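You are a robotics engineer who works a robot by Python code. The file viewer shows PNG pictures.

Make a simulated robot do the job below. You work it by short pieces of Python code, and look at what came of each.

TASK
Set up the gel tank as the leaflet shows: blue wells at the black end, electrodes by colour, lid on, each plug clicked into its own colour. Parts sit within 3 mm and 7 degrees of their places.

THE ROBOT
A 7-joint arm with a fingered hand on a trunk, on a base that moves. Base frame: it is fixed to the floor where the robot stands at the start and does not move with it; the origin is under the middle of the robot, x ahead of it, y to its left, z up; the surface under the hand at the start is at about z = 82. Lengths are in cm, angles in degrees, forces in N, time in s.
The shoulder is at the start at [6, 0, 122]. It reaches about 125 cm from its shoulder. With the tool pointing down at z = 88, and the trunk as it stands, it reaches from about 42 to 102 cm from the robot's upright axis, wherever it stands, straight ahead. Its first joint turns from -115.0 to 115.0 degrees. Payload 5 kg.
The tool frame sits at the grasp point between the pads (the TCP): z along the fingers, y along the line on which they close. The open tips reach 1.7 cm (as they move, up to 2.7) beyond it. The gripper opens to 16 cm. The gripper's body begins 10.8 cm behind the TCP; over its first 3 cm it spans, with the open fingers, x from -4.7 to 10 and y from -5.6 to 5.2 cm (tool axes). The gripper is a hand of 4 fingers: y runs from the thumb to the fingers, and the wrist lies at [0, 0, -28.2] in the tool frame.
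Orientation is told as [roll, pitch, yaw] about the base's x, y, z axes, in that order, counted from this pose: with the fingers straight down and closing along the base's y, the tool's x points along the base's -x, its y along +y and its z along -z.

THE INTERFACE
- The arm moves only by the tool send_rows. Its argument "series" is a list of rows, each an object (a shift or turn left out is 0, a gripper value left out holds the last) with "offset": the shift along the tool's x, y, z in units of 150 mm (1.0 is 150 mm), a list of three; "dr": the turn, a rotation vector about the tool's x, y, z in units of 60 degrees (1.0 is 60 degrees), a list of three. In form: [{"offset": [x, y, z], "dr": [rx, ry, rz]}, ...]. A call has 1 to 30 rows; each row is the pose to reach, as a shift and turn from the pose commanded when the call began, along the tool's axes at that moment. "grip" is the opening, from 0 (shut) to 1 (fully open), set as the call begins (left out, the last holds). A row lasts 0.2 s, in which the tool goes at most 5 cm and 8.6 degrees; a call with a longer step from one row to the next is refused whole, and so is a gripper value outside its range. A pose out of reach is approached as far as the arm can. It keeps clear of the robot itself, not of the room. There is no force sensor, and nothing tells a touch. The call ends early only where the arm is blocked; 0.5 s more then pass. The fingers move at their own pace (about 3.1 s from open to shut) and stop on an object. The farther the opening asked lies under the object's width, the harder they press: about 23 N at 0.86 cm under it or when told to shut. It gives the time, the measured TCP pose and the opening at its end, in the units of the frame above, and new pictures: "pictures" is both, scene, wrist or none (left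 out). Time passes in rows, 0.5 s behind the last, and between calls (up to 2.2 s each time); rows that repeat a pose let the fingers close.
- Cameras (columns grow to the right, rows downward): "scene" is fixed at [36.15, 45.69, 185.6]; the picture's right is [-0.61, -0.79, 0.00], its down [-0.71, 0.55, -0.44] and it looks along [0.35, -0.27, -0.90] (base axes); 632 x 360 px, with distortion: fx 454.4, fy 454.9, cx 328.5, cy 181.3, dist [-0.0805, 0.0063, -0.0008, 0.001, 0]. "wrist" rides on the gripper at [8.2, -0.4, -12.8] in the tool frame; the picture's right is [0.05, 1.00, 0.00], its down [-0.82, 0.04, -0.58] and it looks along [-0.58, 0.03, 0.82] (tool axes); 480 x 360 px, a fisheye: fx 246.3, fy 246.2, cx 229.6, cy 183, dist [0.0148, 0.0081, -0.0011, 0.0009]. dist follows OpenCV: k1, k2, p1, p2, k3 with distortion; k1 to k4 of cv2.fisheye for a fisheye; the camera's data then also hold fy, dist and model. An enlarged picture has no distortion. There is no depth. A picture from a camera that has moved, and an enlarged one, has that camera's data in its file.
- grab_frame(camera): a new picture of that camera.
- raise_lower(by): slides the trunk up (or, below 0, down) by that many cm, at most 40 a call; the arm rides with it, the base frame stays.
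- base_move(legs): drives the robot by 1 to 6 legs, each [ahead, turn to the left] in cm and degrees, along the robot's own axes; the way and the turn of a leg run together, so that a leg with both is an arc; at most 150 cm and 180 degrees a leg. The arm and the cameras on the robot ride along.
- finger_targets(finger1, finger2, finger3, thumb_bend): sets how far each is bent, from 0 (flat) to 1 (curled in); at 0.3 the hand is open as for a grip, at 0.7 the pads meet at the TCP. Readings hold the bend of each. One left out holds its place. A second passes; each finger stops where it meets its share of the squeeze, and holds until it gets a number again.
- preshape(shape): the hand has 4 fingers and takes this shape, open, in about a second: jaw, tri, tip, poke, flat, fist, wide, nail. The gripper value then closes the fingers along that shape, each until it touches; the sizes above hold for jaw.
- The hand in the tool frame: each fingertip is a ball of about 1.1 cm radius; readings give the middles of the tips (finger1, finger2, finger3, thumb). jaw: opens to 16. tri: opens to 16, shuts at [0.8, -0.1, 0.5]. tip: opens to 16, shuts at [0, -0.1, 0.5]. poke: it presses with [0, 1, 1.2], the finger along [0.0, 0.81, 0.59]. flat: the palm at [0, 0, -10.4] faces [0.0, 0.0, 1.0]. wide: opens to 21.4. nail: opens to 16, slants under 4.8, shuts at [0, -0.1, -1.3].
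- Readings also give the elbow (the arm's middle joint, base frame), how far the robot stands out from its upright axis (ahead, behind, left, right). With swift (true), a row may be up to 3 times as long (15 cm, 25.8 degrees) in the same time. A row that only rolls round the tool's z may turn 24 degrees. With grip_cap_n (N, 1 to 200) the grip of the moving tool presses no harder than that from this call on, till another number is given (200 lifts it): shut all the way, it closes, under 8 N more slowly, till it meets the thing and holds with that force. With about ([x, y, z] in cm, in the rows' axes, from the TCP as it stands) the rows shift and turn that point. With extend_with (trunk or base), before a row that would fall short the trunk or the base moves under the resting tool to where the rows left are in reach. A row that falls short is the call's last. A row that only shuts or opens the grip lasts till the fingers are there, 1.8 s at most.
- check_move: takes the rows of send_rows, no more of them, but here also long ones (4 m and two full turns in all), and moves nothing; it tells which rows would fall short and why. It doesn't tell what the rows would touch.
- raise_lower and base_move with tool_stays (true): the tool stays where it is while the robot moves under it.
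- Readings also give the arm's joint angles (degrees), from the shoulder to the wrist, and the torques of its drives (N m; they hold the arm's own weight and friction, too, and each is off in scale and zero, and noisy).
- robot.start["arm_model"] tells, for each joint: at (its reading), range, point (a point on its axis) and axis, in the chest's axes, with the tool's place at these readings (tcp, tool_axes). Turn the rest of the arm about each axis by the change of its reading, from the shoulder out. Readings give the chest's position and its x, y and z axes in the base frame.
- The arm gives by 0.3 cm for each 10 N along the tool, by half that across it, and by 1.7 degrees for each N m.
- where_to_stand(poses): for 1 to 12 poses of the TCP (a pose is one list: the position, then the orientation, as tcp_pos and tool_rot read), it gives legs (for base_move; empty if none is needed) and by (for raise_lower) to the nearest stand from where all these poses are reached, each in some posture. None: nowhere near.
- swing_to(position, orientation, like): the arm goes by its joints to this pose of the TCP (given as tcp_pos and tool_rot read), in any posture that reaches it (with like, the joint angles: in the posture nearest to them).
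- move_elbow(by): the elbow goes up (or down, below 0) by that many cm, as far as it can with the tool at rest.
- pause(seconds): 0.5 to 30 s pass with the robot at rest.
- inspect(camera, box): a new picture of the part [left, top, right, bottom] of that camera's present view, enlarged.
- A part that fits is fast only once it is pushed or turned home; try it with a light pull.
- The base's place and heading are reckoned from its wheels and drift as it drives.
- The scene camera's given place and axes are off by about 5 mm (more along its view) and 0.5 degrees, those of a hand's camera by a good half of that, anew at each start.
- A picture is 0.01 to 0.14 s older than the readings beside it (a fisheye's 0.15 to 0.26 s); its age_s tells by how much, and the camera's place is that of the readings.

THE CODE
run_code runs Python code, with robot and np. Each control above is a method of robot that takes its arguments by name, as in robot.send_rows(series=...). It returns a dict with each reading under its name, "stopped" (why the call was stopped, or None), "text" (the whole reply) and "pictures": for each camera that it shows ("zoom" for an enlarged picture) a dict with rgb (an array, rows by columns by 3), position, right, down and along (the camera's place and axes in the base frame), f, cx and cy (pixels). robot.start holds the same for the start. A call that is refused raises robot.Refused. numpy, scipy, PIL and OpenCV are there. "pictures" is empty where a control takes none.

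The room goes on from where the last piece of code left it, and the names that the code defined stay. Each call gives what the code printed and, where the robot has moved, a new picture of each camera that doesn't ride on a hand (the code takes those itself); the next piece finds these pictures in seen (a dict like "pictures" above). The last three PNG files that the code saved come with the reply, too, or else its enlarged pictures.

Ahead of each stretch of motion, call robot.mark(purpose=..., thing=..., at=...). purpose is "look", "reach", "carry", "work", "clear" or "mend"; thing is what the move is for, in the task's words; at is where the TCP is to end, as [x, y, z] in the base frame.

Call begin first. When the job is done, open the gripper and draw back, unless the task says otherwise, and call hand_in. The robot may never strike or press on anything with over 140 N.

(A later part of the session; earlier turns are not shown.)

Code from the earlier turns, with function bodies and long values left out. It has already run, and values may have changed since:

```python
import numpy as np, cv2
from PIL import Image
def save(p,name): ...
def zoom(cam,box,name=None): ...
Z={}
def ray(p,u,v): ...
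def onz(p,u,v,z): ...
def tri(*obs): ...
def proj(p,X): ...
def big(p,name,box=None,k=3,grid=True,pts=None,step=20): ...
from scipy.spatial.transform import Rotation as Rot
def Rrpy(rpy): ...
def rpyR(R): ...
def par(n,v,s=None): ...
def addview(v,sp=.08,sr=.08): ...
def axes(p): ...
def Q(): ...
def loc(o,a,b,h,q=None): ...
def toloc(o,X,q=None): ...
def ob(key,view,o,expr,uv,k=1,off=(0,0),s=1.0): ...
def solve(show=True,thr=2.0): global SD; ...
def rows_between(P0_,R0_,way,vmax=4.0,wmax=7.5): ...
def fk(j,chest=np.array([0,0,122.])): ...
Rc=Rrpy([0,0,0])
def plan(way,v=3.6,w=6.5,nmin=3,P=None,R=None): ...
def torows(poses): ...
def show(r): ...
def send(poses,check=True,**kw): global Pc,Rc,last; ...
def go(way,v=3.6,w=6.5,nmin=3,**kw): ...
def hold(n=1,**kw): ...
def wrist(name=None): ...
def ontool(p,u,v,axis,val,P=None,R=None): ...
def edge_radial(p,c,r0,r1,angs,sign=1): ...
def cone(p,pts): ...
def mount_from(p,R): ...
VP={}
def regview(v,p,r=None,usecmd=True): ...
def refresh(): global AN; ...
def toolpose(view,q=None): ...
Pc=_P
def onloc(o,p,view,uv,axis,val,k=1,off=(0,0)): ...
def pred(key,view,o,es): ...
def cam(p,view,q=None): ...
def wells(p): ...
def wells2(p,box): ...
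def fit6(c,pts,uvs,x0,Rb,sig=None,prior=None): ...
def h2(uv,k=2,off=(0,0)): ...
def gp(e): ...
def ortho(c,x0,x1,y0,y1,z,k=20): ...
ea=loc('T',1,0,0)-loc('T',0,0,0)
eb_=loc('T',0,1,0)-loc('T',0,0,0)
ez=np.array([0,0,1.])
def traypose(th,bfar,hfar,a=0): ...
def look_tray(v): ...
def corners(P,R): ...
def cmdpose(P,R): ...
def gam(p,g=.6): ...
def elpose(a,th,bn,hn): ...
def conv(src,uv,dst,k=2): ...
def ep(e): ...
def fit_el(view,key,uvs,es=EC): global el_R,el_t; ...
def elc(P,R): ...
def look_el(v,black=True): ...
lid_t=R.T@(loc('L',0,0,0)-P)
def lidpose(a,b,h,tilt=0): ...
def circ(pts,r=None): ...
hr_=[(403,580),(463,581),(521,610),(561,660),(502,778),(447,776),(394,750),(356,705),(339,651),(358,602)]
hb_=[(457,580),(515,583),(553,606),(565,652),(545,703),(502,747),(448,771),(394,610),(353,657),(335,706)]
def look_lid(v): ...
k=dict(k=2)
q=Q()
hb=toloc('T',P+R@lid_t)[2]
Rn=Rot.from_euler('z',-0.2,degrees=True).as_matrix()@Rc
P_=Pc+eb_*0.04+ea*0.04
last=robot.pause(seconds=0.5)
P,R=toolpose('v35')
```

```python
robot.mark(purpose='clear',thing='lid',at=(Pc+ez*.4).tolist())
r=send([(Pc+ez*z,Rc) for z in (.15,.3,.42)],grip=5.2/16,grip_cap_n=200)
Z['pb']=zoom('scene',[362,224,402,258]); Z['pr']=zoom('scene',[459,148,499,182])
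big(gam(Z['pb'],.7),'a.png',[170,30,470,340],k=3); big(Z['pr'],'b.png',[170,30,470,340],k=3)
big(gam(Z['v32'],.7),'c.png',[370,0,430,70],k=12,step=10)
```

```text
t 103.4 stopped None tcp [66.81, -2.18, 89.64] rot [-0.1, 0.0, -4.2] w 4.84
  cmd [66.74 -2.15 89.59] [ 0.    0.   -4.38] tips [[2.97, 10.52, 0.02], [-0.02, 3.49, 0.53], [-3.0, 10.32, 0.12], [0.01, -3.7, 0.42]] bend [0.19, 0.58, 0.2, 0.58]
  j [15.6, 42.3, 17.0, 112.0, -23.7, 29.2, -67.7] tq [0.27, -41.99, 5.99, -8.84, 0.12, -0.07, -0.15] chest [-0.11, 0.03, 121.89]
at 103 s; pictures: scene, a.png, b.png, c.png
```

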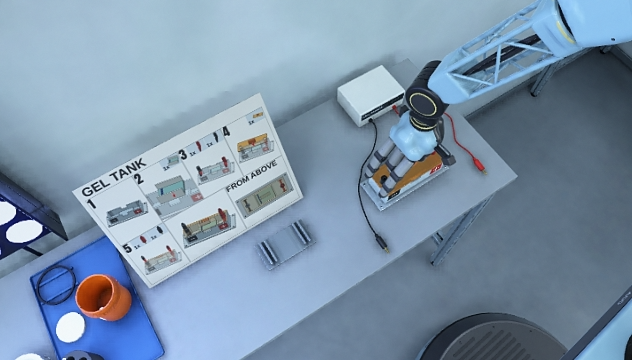

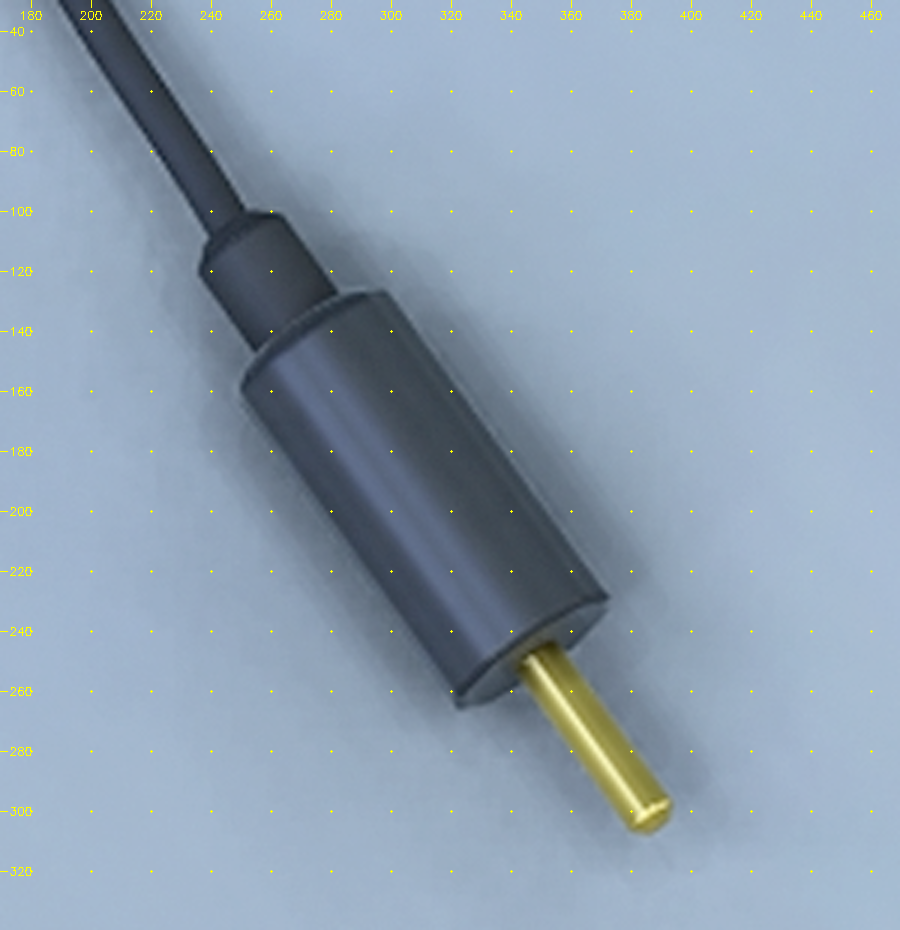

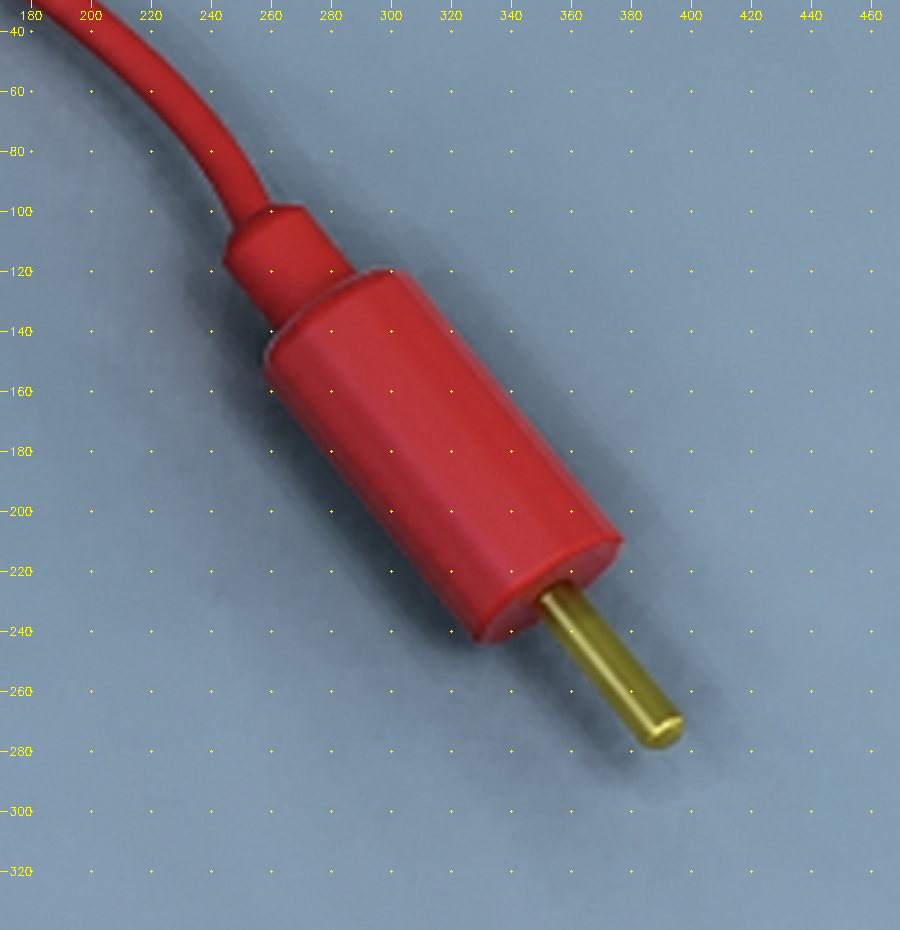

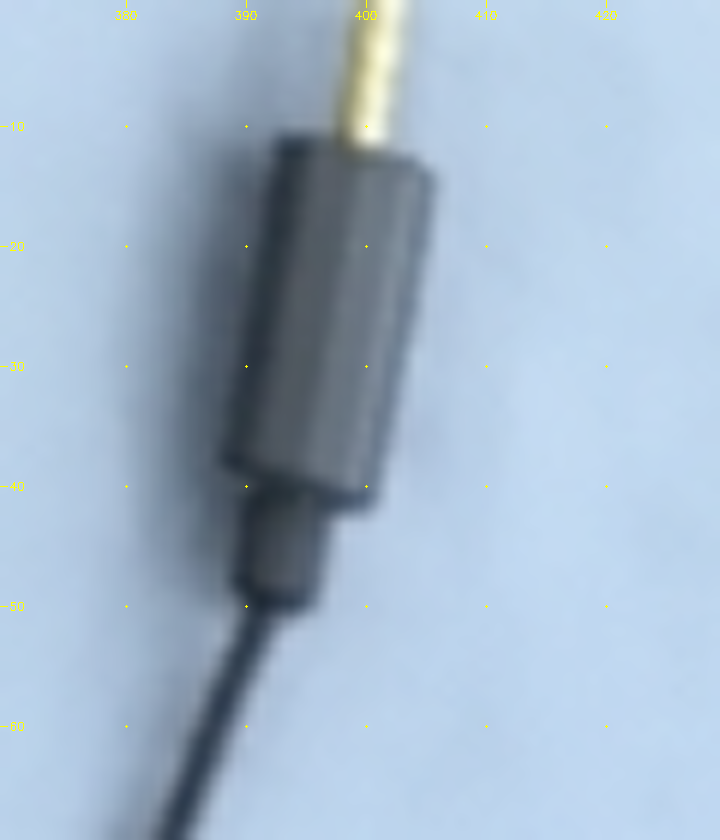

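```python
def sp(key,uv,h=.75): 
    u,v=h2(uv,3,(170,30)); return onz(cam(Z[key],'S'),u,v,Q()['z0']+h)
PL={}
for n,key,f1,f2,b1,b2,tip,rel in [('black','pb',(610,597),(457,708),(388,290),(239,389),(650,816),(241,240)),('red','pr',(625,539),(476,641),(408,271),(264,365),(662,731),(263,234))]:
    F=(sp(key,f1)+sp(key,f2))/2; B=(sp(key,b1)+sp(key,b2))/2; T=sp(key,tip); Rl_=sp(key,rel)
    d=(Rl_-T)/np.linalg.norm(Rl_-T)
    print(n,'front',F,'back',B,'tip',T,'dia',np.linalg.norm(sp(key,f1)-sp(key,f2)).round(2),'len',np.linalg.norm(F-B).round(2),'pin',np.linalg.norm(F-T).round(2),'relief',np.linalg.norm(Rl_-B).round(2),'yaw',np.degrees(np.arctan2(d[1],d[0])).round(1))
    PL[n]=dict(F=F,B=B,T=T,d=d,yaw=np.degrees(np.arctan2(d[1],d[0])))
print('wrist check black',onz(cam(Z['v32'],'v32'),399,11.7,82.75),'red',onz(cam(Z['wred'],'v0'),276,214,82.75),onz(cam(Z['wred'],'v0'),277,326,82.75),onz(cam(Z['wred'],'v0'),276,150,82.75))
def chk(way,**kw):
    ps=plan(way,v=12,w=20); rows=torows(ps); r=robot.check_move(series=rows[:30]); print(len(rows),r['text']); return r
pb=(PL['black']['F']+PL['black']['B'])/2
r=chk([(Pc+[0,0,5],Rc),(pb+[0,0,.9],Rrpy([0,20,-2])),(pb+[0,0,12],Rrpy([0,10,-2])),(loc('T',7.6,0,12),Rrpy([0,-70,-4.5])),(loc('T',7.6,0,9),Rrpy([0,-70,-4.5]))]); print(r.keys())
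```

```text
black front [55.39 14.37 82.74] back [58.29 14.08 82.74] tip [53.89 14.51 82.74] dia 1.48 len 2.92 pin 1.51 relief 0.95 yaw -5.4
red front [ 55.84 -19.31  82.74] back [ 58.71 -19.76  82.74] tip [ 54.37 -19.08  82.74] dia 1.67 len 2.91 pin 1.49 relief 0.94 yaw -8.4
wrist check black [55.34 14.16 82.75] red [ 55.88 -19.32  82.75] [ 58.77 -19.73  82.75] [ 54.37 -19.08  82.75]
30 every row is in reach
fingertips at the last pose, as now bent (base frame): [[67.2, 15.9, 88.2], [68.3, 8.8, 90.8], [69.4, 15.5, 93.8], [67.5, 1.6, 90.9]]
dict_keys(['stopped', 'text', 'every row is in reach', 'fingertips at the last pose, as now bent (base frame)', 'pictures'])
at 103 s; pictures: scene
```

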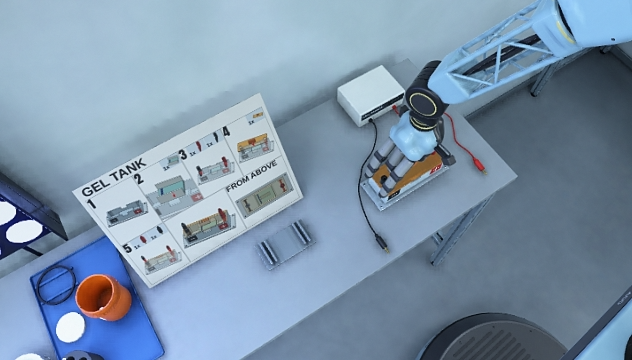

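```python
q=Q(); pb=(PL['black']['F']+PL['black']['B'])/2+[0.05,-.04,0]; Rp=Rrpy([0,25,-5.4])
gpos=np.array([pb[0],pb[1],q['z0']+1.16])-Rp@np.array([0,-.1,.5]); print(gpos)
robot.mark(purpose='reach',thing='black plug',at=gpos.tolist())
hov=gpos+[0,0,2.8]
r=go([(Pc+[0,0,3],Rc),(Pc+[-3,3,4.2],Rrpy([0,6,-4.5])),(hov+[1,-2,3.5],Rrpy([0,21,-5.4])),(hov,Rp)],v=2.8,grip=3.2/16)
last=robot.pause(seconds=0.5)
Z['v36']=wrist('a.png'); regview('v36',Z['v36'])
Z['v36p']=zoom('wrist',[175,135,285,245]); big(gam(Z['v36p'],.7),'b.png',k=2)
```

```text
[57.11 14.27 83.6 ]
t 106.1 stopped None tcp [57.07, 14.31, 86.57] rot [0.0, 24.7, -5.5] w 3.21
  cmd [57.11 14.27 86.4 ] [-0.  25.  -5.4] tips [[2.99, 12.02, -1.03], [0.05, 2.62, 0.67], [-3.0, 11.96, -0.94], [-0.08, -2.81, 0.39]] bend [0.05, 0.62, 0.05, 0.62]
  j [6.0, 51.6, 23.2, 105.6, -13.6, 50.5, -60.8] tq [1.24, -44.9, 7.88, -6.73, 0.52, 0.88, -0.26] chest [-0.13, 0.05, 121.89]
at 107 s; pictures: scene, a.png, b.png
```

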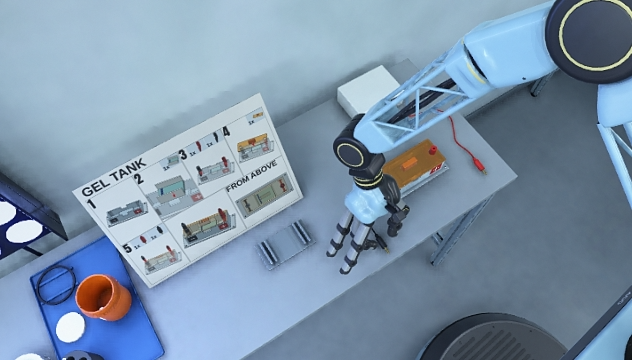

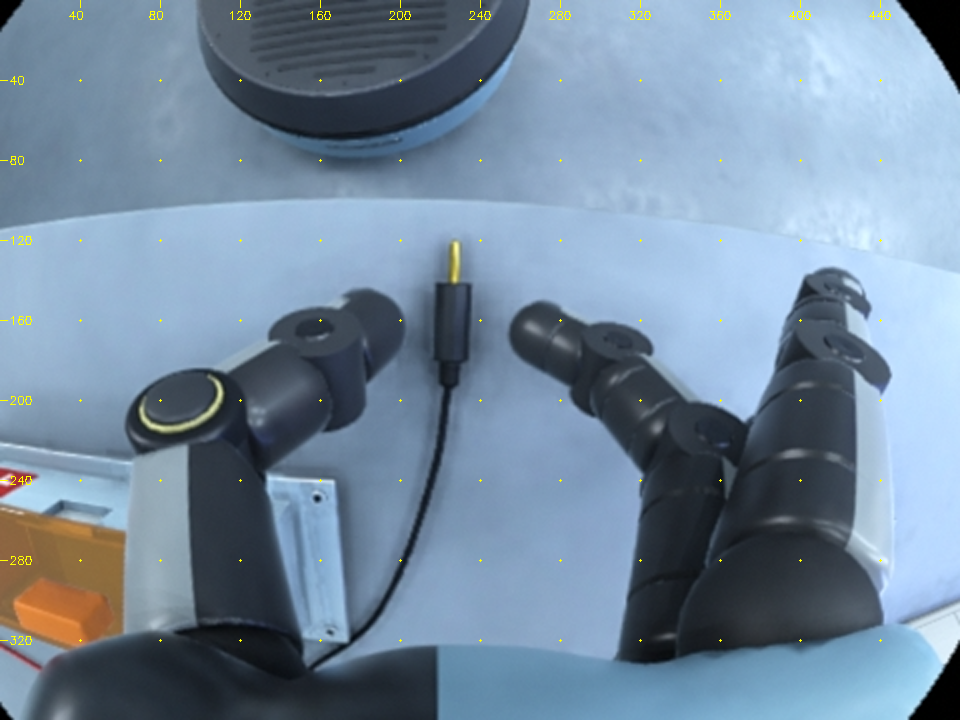

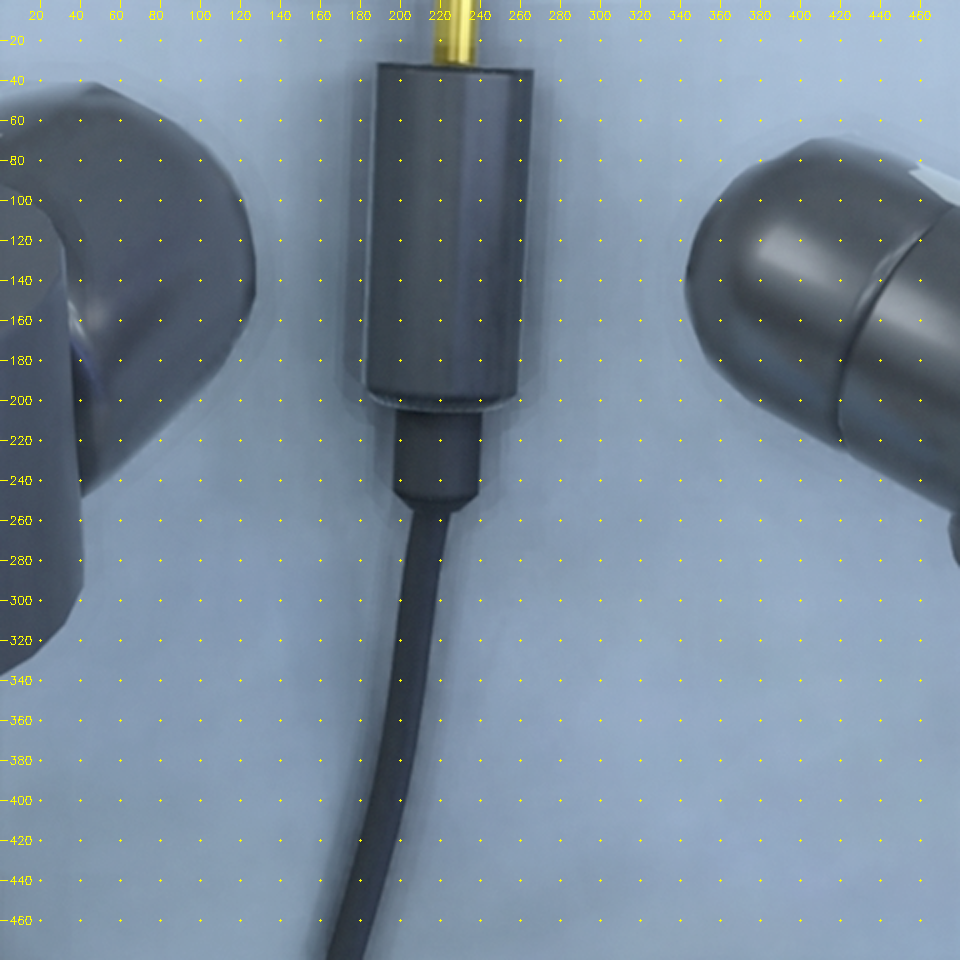

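```python
c=cam(Z['v36p'],'v36'); q=Q()
pts=[onz(c,*h2(uv),q['z0']+.7) for uv in [(377,63),(534,70),(365,392),(519,398)]]; print(np.array(pts),np.linalg.norm(pts[0]-pts[1]),np.linalg.norm(pts[2]-pts[3]))
F=(pts[0]+pts[1])/2;B=(pts[2]+pts[3])/2; print(F,B,np.degrees(np.arctan2(*(B-F)[[1,0]])))
print('tri',tri((c,*h2((455.5,66.5))),(cam(Z['pb'],'S'),*h2((533.5,652.5),3,(170,30)))))
P,R=toolpose('v36'); print(P-Pc,rpyR(R))
```

```text
[[55.29 13.66 82.69]
 [55.41 15.03 82.69]
 [58.22 13.4  82.69]
 [58.34 14.79 82.69]] 1.3847335530740983 1.3974084734900412
[55.35 14.35 82.69] [58.28 14.09 82.69] -4.88267935639148
tri (array([55.37, 14.35, 82.71]), np.float64(0.022794177998813954))
[-0.01  0.08  0.04] [-0.03 24.78 -5.29]
at 107 s; pictures: none, as the robot has not moved
```

```python
mid=(F+B)/2; Rp=Rrpy([0,25.2,-5.1])
gpos=np.array([mid[0]+.05,mid[1],q['z0']+1.08])-Rp@np.array([0,-.1,.5])-(P-Pc)*np.array([1,.6,1]); print(gpos)
r=go([(gpos,Rp)],v=1.0,grip=2.4/16)
r=hold(5,grip=0.3/16)
Z['v37p']=zoom('wrist',[170,105,290,225]); regview('v37',Z['v37p'],usecmd=False); big(gam(Z['v37p'],.7),'b.png',k=2)
```

```text
[57.1  14.25 83.48]
t 108.1 stopped None tcp [57.23, 14.23, 83.86] rot [-0.2, 25.3, -5.4] w 2.36
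  cmd [57.1  14.25 83.48] [ 0.  25.2 -5.1] tips [[3.03, 12.55, -1.51], [0.02, 2.06, 0.59], [-2.95, 12.31, -1.4], [-0.04, -2.3, 0.3]] bend [0.01, 0.65, 0.02, 0.64]
  j [5.3, 54.3, 22.4, 104.3, -14.3, 49.5, -60.7] tq [0.23, -38.63, 6.17, -5.01, -0.13, -1.27, -0.3] chest [-0.17, 0.03, 121.91]
t 109.6 stopped None tcp [57.21, 13.79, 84.07] rot [-0.7, 25.3, -5.6] w 0.71
  cmd [57.1  14.25 83.48] [ 0.  25.2 -5.1] tips [[3.03, 12.55, -1.51], [0.03, 1.4, 0.61], [-2.97, 12.46, -1.52], [0.06, -1.82, 0.56]] bend [0.01, 0.68, 0.01, 0.68]
  j [5.2, 54.1, 22.2, 104.3, -14.4, 49.8, -60.5] tq [-4.19, -35.98, 10.02, -5.57, 1.42, -2.72, -0.33] chest [-0.06, 0.04, 122.01]
at 110 s; pictures: scene, b.png
```

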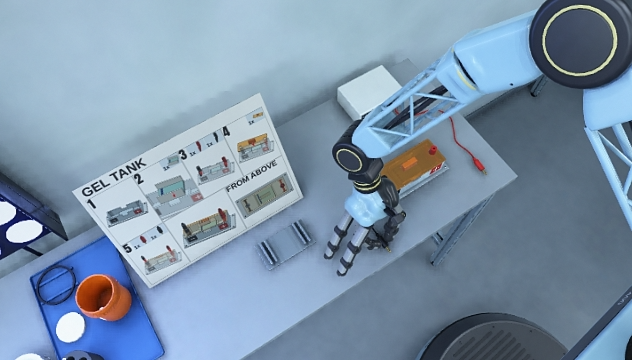

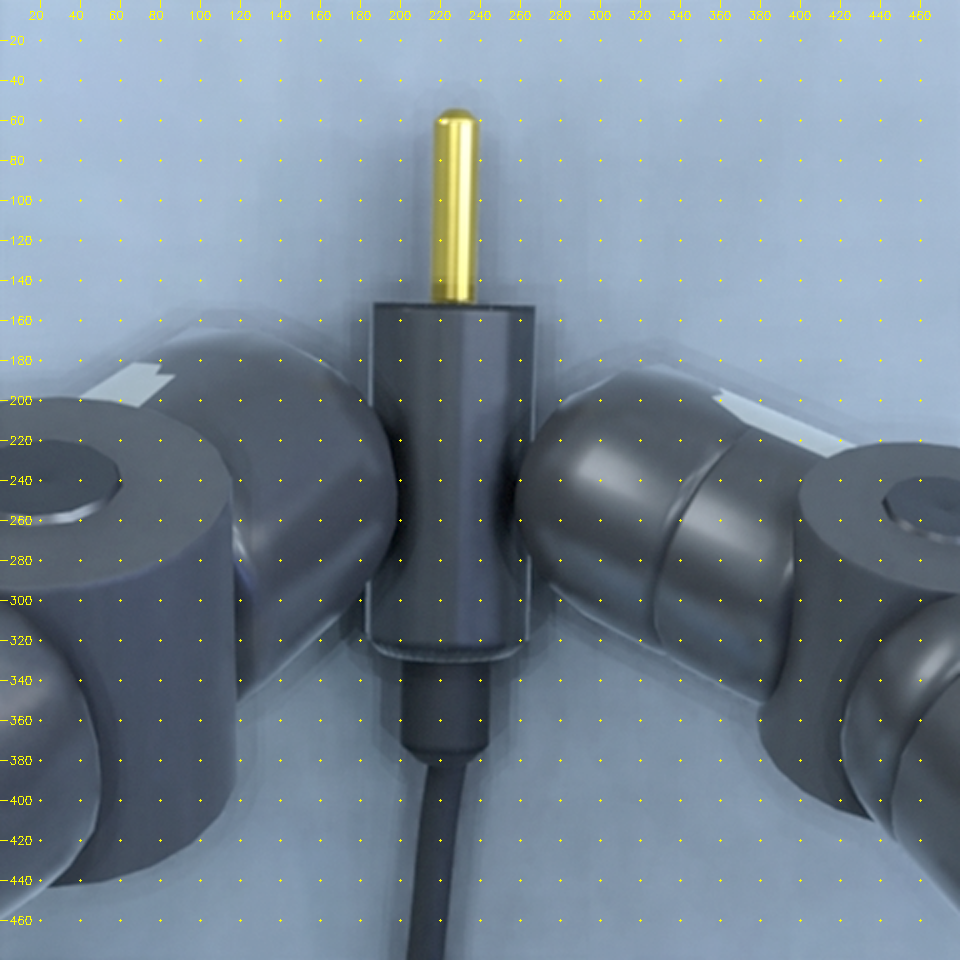

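```python
robot.mark(purpose='carry',thing='black plug',at=loc('T',7.6,0,9.2).tolist())
r=send([(Pc+ez*z,Rc) for z in (.3,.7,1.2,1.9,2.6,3.0)])
Z['v38p']=zoom('wrist',[170,105,290,225]); big(gam(Z['v38p'],.7),'b.png',k=2)
```

```text
t 111.3 stopped None tcp [57.16, 14.23, 86.52] rot [0.3, 25.3, -5.2] w 0.72
  cmd [57.1  14.25 86.48] [ 0.  25.2 -5.1] tips [[2.94, 11.18, -0.48], [0.02, 1.15, 0.6], [-3.05, 11.15, -0.49], [0.06, -1.78, 0.42]] bend [0.12, 0.7, 0.14, 0.68]
  j [6.3, 51.7, 23.4, 105.4, -13.4, 51.0, -61.2] tq [0.08, -44.36, 7.91, -7.29, 0.58, 1.19, -0.25] chest [-0.04, 0.01, 121.97]
at 111 s; pictures: scene, b.png
```

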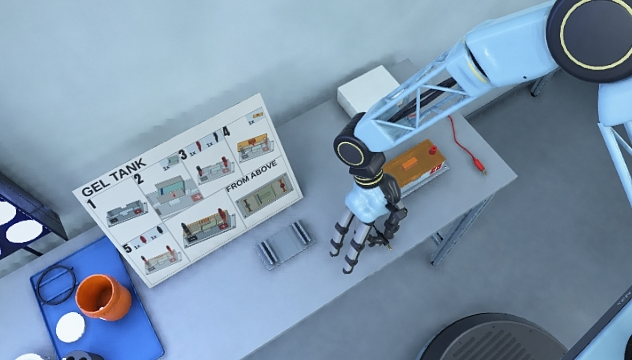

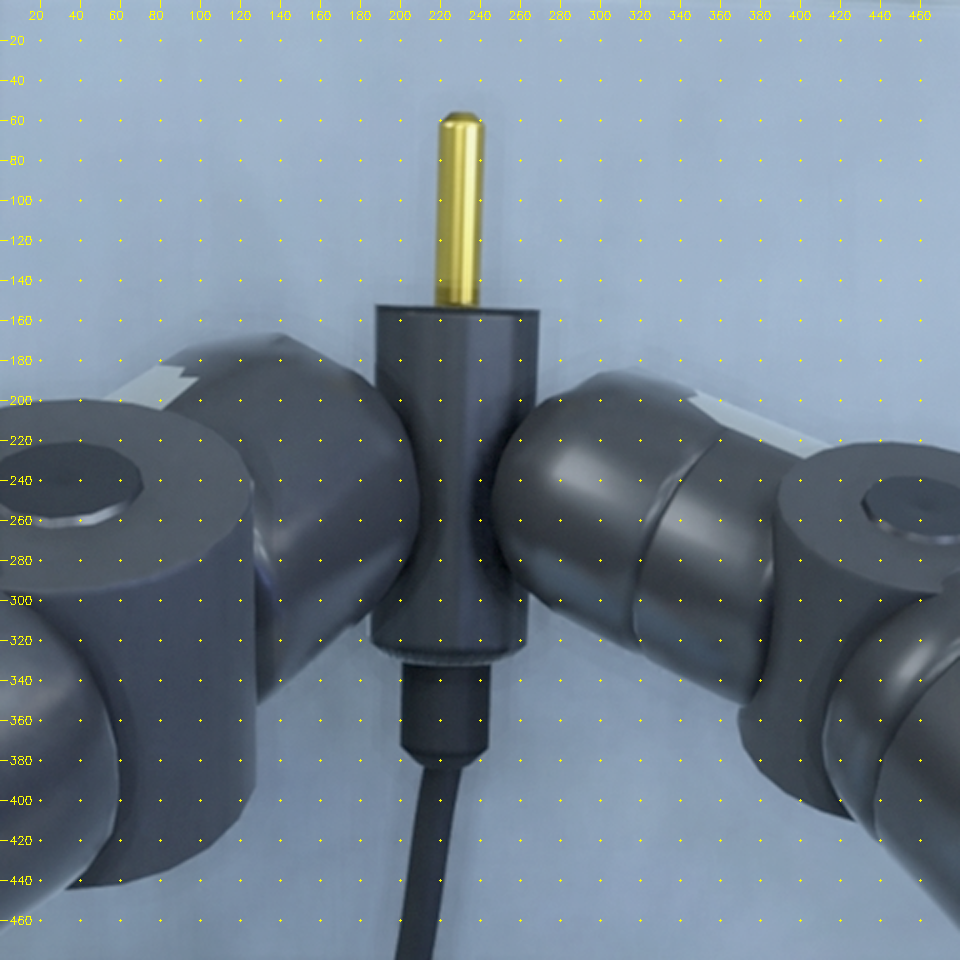

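```python
def plug_in_hand(key,f1,f2,b1,b2,tip,view=None):
    c=cam(Z[key],'H'); out=[]
    for a,b in [(f1,f2),(b1,b2)]:
        o,d1=ray(c,*h2(a)); _,d2=ray(c,*h2(b)); ang=np.arccos(d1@d2); m=(d1+d2)/np.linalg.norm(d1+d2)
        out.append(o+m*0.70/np.sin(ang/2))
    print('front',out[0],'back',out[1],'len',np.linalg.norm(out[0]-out[1]))
    return out
plug_in_hand('v38p',(375,304),(540,310),(370,640),(528,648),(461,112))
plug_in_hand('v37p',(373,302),(536,306),(366,637),(531,641),(456,108))
plug_in_hand('v36p',(377,63),(534,70),(365,392),(519,398),None); P,R=toolpose('v36'); print('true v36',R.T@(F-P),R.T@(B-P))
P,R=toolpose('v37'); print('v37 pose',P,rpyR(R),'plug if on table',R.T@(F-P),R.T@(B-P))
Z['s38']=zoom('scene',[355,215,405,262]); big(gam(Z['s38'],.6),'a.png',[130,0,500,357],k=2.5)
```

```text
front [ 1.09 -0.19  1.96] back [-1.65 -0.12  0.87] len 2.949694096697804
front [ 1.02 -0.22  2.16] back [-1.22 -0.14  0.34] len 2.885234276608123
front [-0.09 -0.15  4.33] back [-2.69 -0.14  2.94] len 2.9502334640232637
true v36 [ 0.   -0.16  4.13] [-2.67 -0.14  2.9 ]
v37 pose [57.24 13.87 84.08] [-0.71 25.27 -5.61] plug if on table [1.15 0.32 2.08] [-1.51  0.34  0.82]
at 111 s; pictures: a.png
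```

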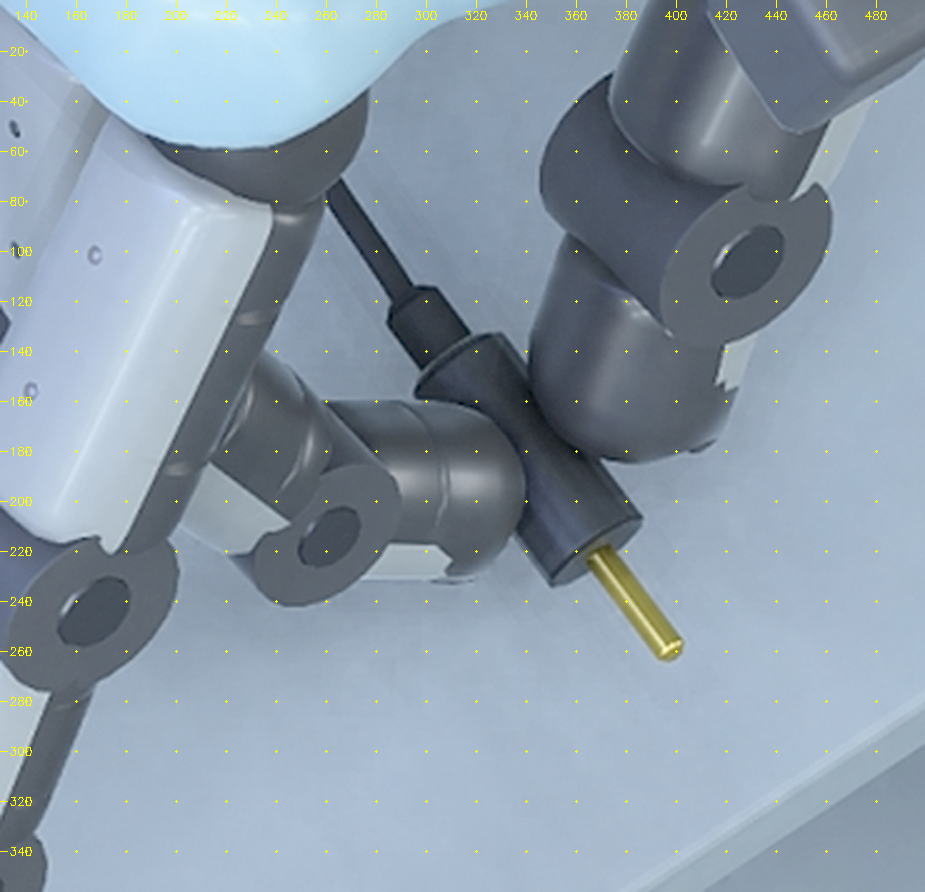

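```python
def pin_c(p):
    im=p['rgb'].astype(float); m=np.clip((im[...,0]+im[...,1])/2-im[...,2]-10,0,20)/20; m[im[...,0]-im[...,1]>50]=0
    yy,xx=np.mgrid[:m.shape[0],:m.shape[1]]; return np.array([(m*xx).sum()/m.sum(),(m*yy).sum()/m.sum(),m.sum()])
last=robot.pause(seconds=1.0); show(last)
Z['v39p']=zoom('wrist',[170,105,290,225]); regview('v39',Z['v39p']); print(pin_c(Z['v38p']),pin_c(Z['v39p']))
Z['s39']=zoom('scene',[365,222,401,256]); big(gam(Z['s39'],.6),'a.png',[150,0,480,357],k=2.6); Z['v39q']=zoom('wrist',[195,112,265,205]); big(gam(Z['v39q'],.7),'b.png',k=2)
```

```text
t 112.3 stopped None tcp [57.16, 14.23, 86.51] rot [0.3, 25.3, -5.2] w 0.72
  cmd [57.1  14.25 86.48] [ 0.  25.2 -5.1] tips [[3.01, 11.11, -0.54], [0.02, 1.15, 0.6], [-3.04, 11.11, -0.33], [0.06, -1.78, 0.42]] bend [0.14, 0.7, 0.14, 0.68]
  j [6.3, 51.7, 23.4, 105.3, -13.4, 51.0, -61.2] tq [0.24, -44.17, 8.56, -6.97, 0.58, 0.95, -0.23] chest [-0.05, 0.01, 121.97]
[ 229.32  105.08 2068.57] [ 229.29  105.07 2085.03]
at 112 s; pictures: scene, a.png, b.png
```

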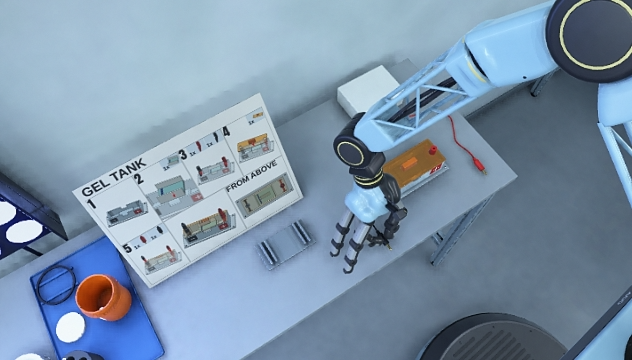

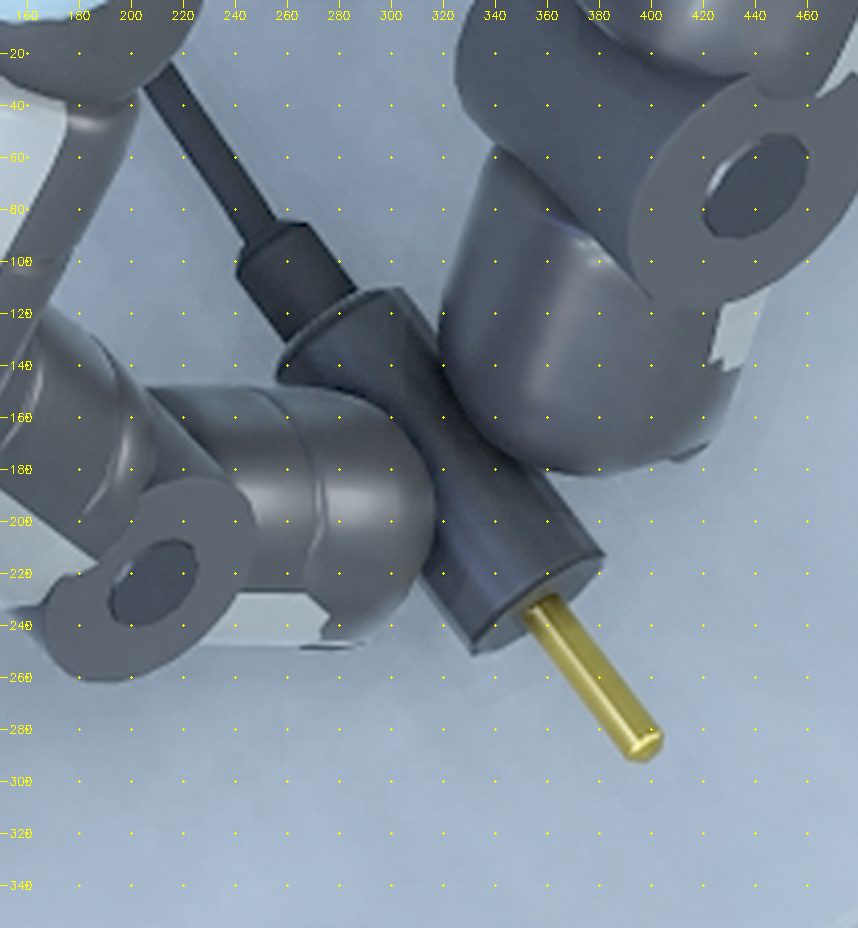

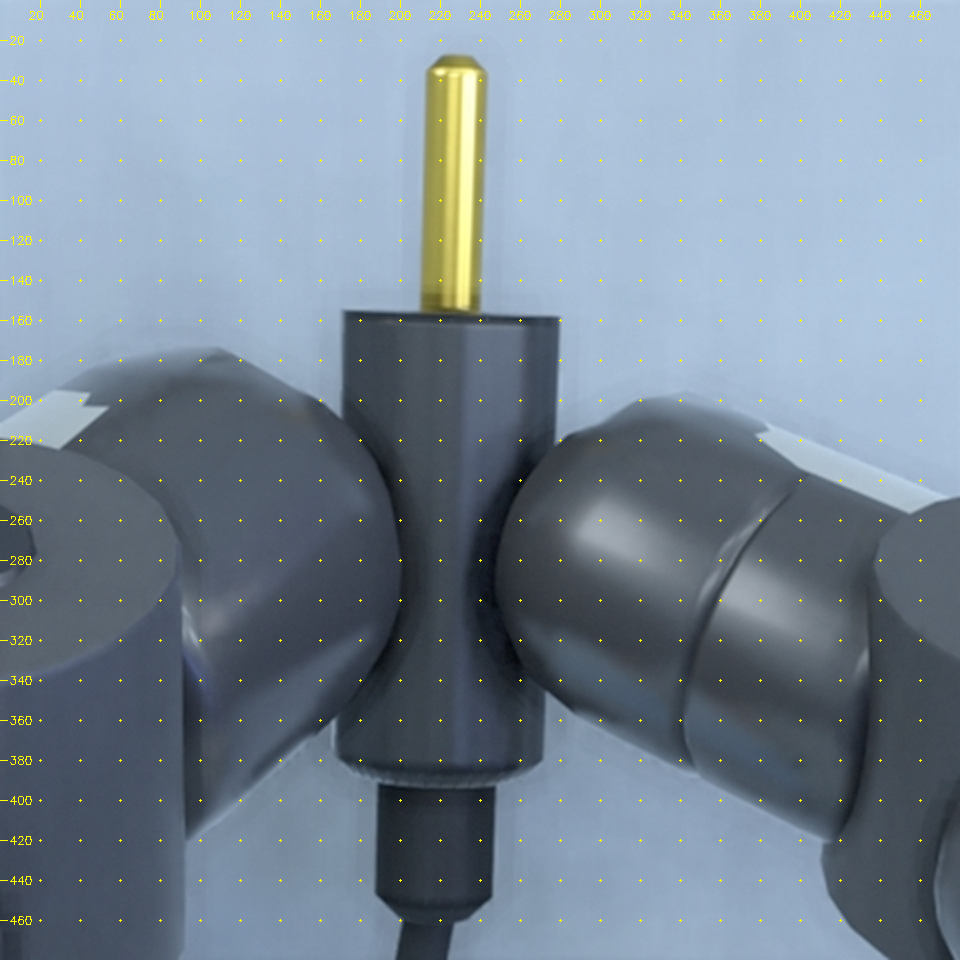

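```python
cw=cam(Z['v39q'],'v39'); cs=cam(Z['s39'],'S'); P,R=toolpose('v39')
pp=[]
for a,b in [((457,56),(645,748)),((452,314),(539.5,605)),((440,765),(339.5,332))]:
    X,e=tri((cw,*h2(a)),(cs,*h2(b,2.6,(150,0)))); print(X,e,R.T@(X-P)); pp.append(R.T@(X-P))
plug_in_hand('v39q',(343,310),(560,318),(337,758),(545,768),None)
ax=(pp[0]-pp[2])/np.linalg.norm(pp[0]-pp[2]); print(ax,np.degrees(np.arctan2(ax[2],ax[0])),np.linalg.norm(pp[0]-pp[1]),np.linalg.norm(pp[1]-pp[2]))
# sockets after the lid went on
k=dict(k=2)
for e,uv in [('-La,-Lb,H',(181,211)),('-La,-Lb+t,H',(200,280)),('-sa,-sb,hs',(283,38))]: ob('v35r','v35','T',e,uv,s=1.5,**k)
for e,uv in [('La,-Lb,H',(762,255)),('La,-Lb+t,H',(736,320)),('sa,-sb,hs',(665,73))]: ob('v35b','v35','T',e,uv,s=1.5,**k)
VP['v35']['Pc']=None; refresh(); solve(False,thr=3); q=Q()
for hp in (7.3,7.4): print(hp,onloc('T',Z['v35r'],'v35',(360,795),2,hp,2),onloc('T',Z['v35b'],'v35',(546,806),2,hp,2))
Z['sk']=zoom('scene',[420,138,450,163]); big(Z['sk'],'a.png',[170,30,470,330],k=3)
```

```text
[53.75 14.34 85.23] 0.04615028270633617 [ 2.51 -0.2   2.6 ]
[55.31 14.21 85.1 ] 0.0002073962884933022 [ 1.04 -0.18  2.04]
[58.22 13.99 85.18] 0.02441419315910758 [-1.57 -0.13  0.72]
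front [ 1.04 -0.19  2.04] back [-1.72 -0.11  0.92] len 2.98453452562764
[ 0.91 -0.02  0.42] 24.627515028006986 1.5724674370268246 2.925574440977162
rms 0.49
7.3 [-7.63  0.02  7.3 ] [7.71 0.02 7.3 ]
7.4 [-7.57 -0.04  7.4 ] [ 7.65 -0.05  7.4 ]
at 112 s; pictures: a.png
```

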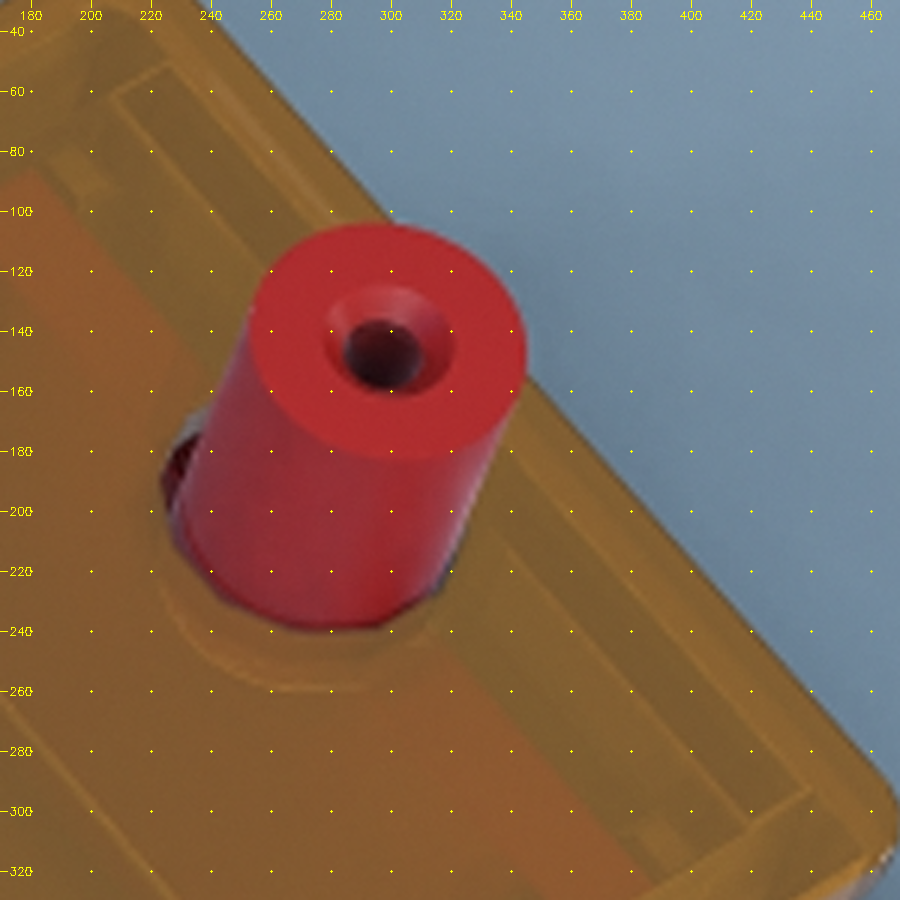

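```python
pl_tip=np.array([2.5,-0.2,2.63]); pl_ax=np.array([np.cos(np.radians(24)),-0.018,np.sin(np.radians(24))]); pl_ax/=np.linalg.norm(pl_ax)
def align(Rnom,axis_tool):
    d=Rnom@axis_tool; v=np.cross(d,-ez); s=np.linalg.norm(v)
    return Rot.from_rotvec(v/s*np.arctan2(s,d@-ez)).as_matrix()@Rnom
SK={'black':loc('T',7.67,-0.02,7.36),'red':loc('T',-7.6,-0.01,7.36)}
Rn=align(Rrpy([0,-66,-4.5]),pl_ax); tg=SK['black']+ez*1.0-Rn@pl_tip; print(tg,rpyR(Rn))
robot.mark(purpose='carry',thing='black plug',at=tg.tolist())
r=go([(np.array([58,13.5,91.5]),Rrpy([0,8,-5])),(np.array([61.5,10.5,95.5]),Rrpy([0,-28,-4.5])),(tg+[-.8,.7,1.6],Rrpy([0,-60,-4.5])),(tg,Rn)],v=2.5,w=5.5)
last=robot.pause(seconds=0.5)
Z['v40']=wrist('a.png'); regview('v40',Z['v40'])
Z['s40']=zoom('scene',[350,150,420,205]); big(gam(Z['s40'],.7),'b.png',[80,0,550,357],k=2)
```

```text
[66.06  5.64 93.7 ] [  2.53 -65.98  -6.81]
t 116.9 stopped None tcp [66.13, 5.66, 93.76] rot [2.3, -65.8, -6.8] w 0.38
  cmd [66.06  5.64 93.7 ] [  2.53 -65.98  -6.81] tips [[3.08, 12.22, -1.18], [0.01, 0.92, 0.47], [-2.97, 12.06, -1.21], [0.02, -1.34, 0.43]] bend [0.04, 0.71, 0.05, 0.69]
  j [-55.2, 64.0, -42.4, 142.7, 12.1, -67.3, -43.7] tq [0.24, -35.32, -7.61, 2.52, 1.79, -2.17, -0.04] chest [-0.02, -0.0, 122.01]
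at 117 s; pictures: scene, a.png, b.png
```

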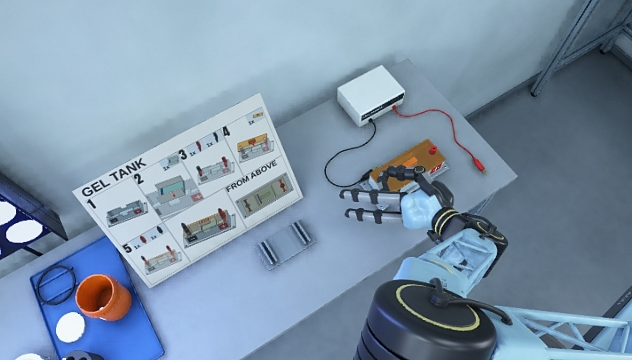

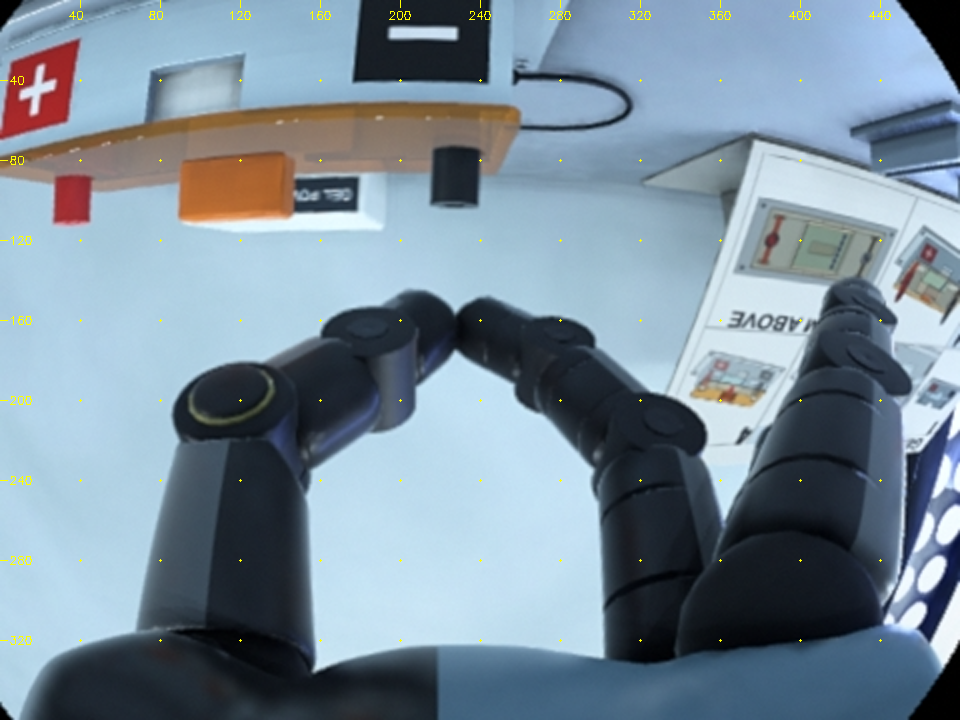

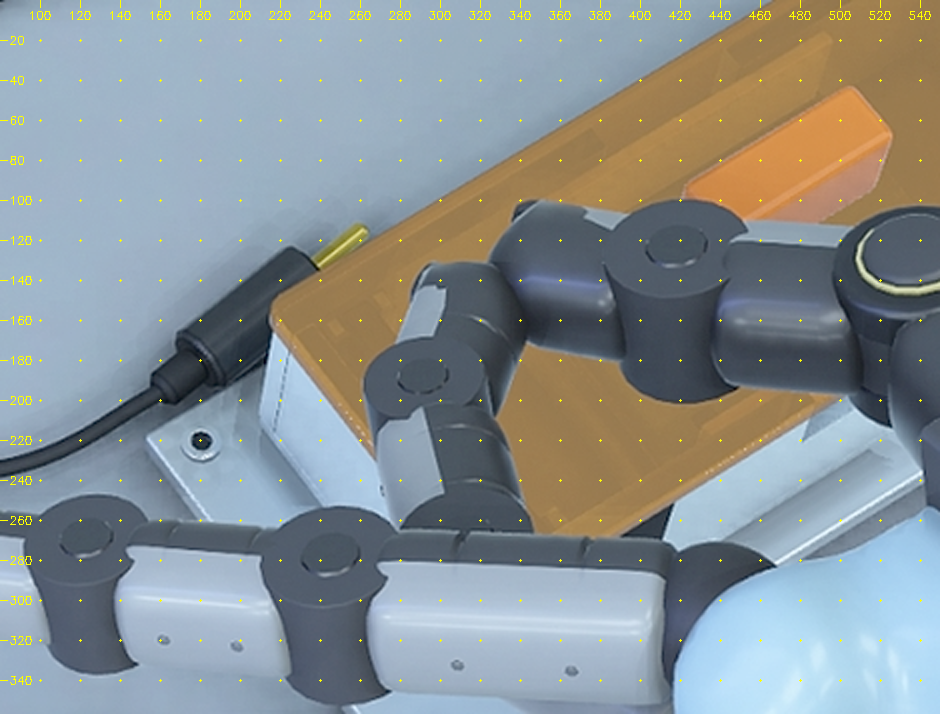

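```python
Z['s40p']=zoom('scene',[350,160,386,190]); big(gam(Z['s40p'],.7),'a.png',[130,0,500,357],k=2.6)
Z['s40c']=zoom('scene',[305,105,455,225]); big(Z['s40c'],'b.png',[80,0,550,357],k=2)
S1=cam(robot.grab_frame(camera='scene')['pictures']['scene'],'S')
Image.fromarray(ortho(S1,50,100,-26,30,82.2,18)).save('c.png')
print(last['elbow'],last['stands out'])
```

```text
[34.88, 36.37, 141.26] [69.1, 31.0, 45.8, 35.0]
at 117 s; pictures: a.png, b.png, c.png
```

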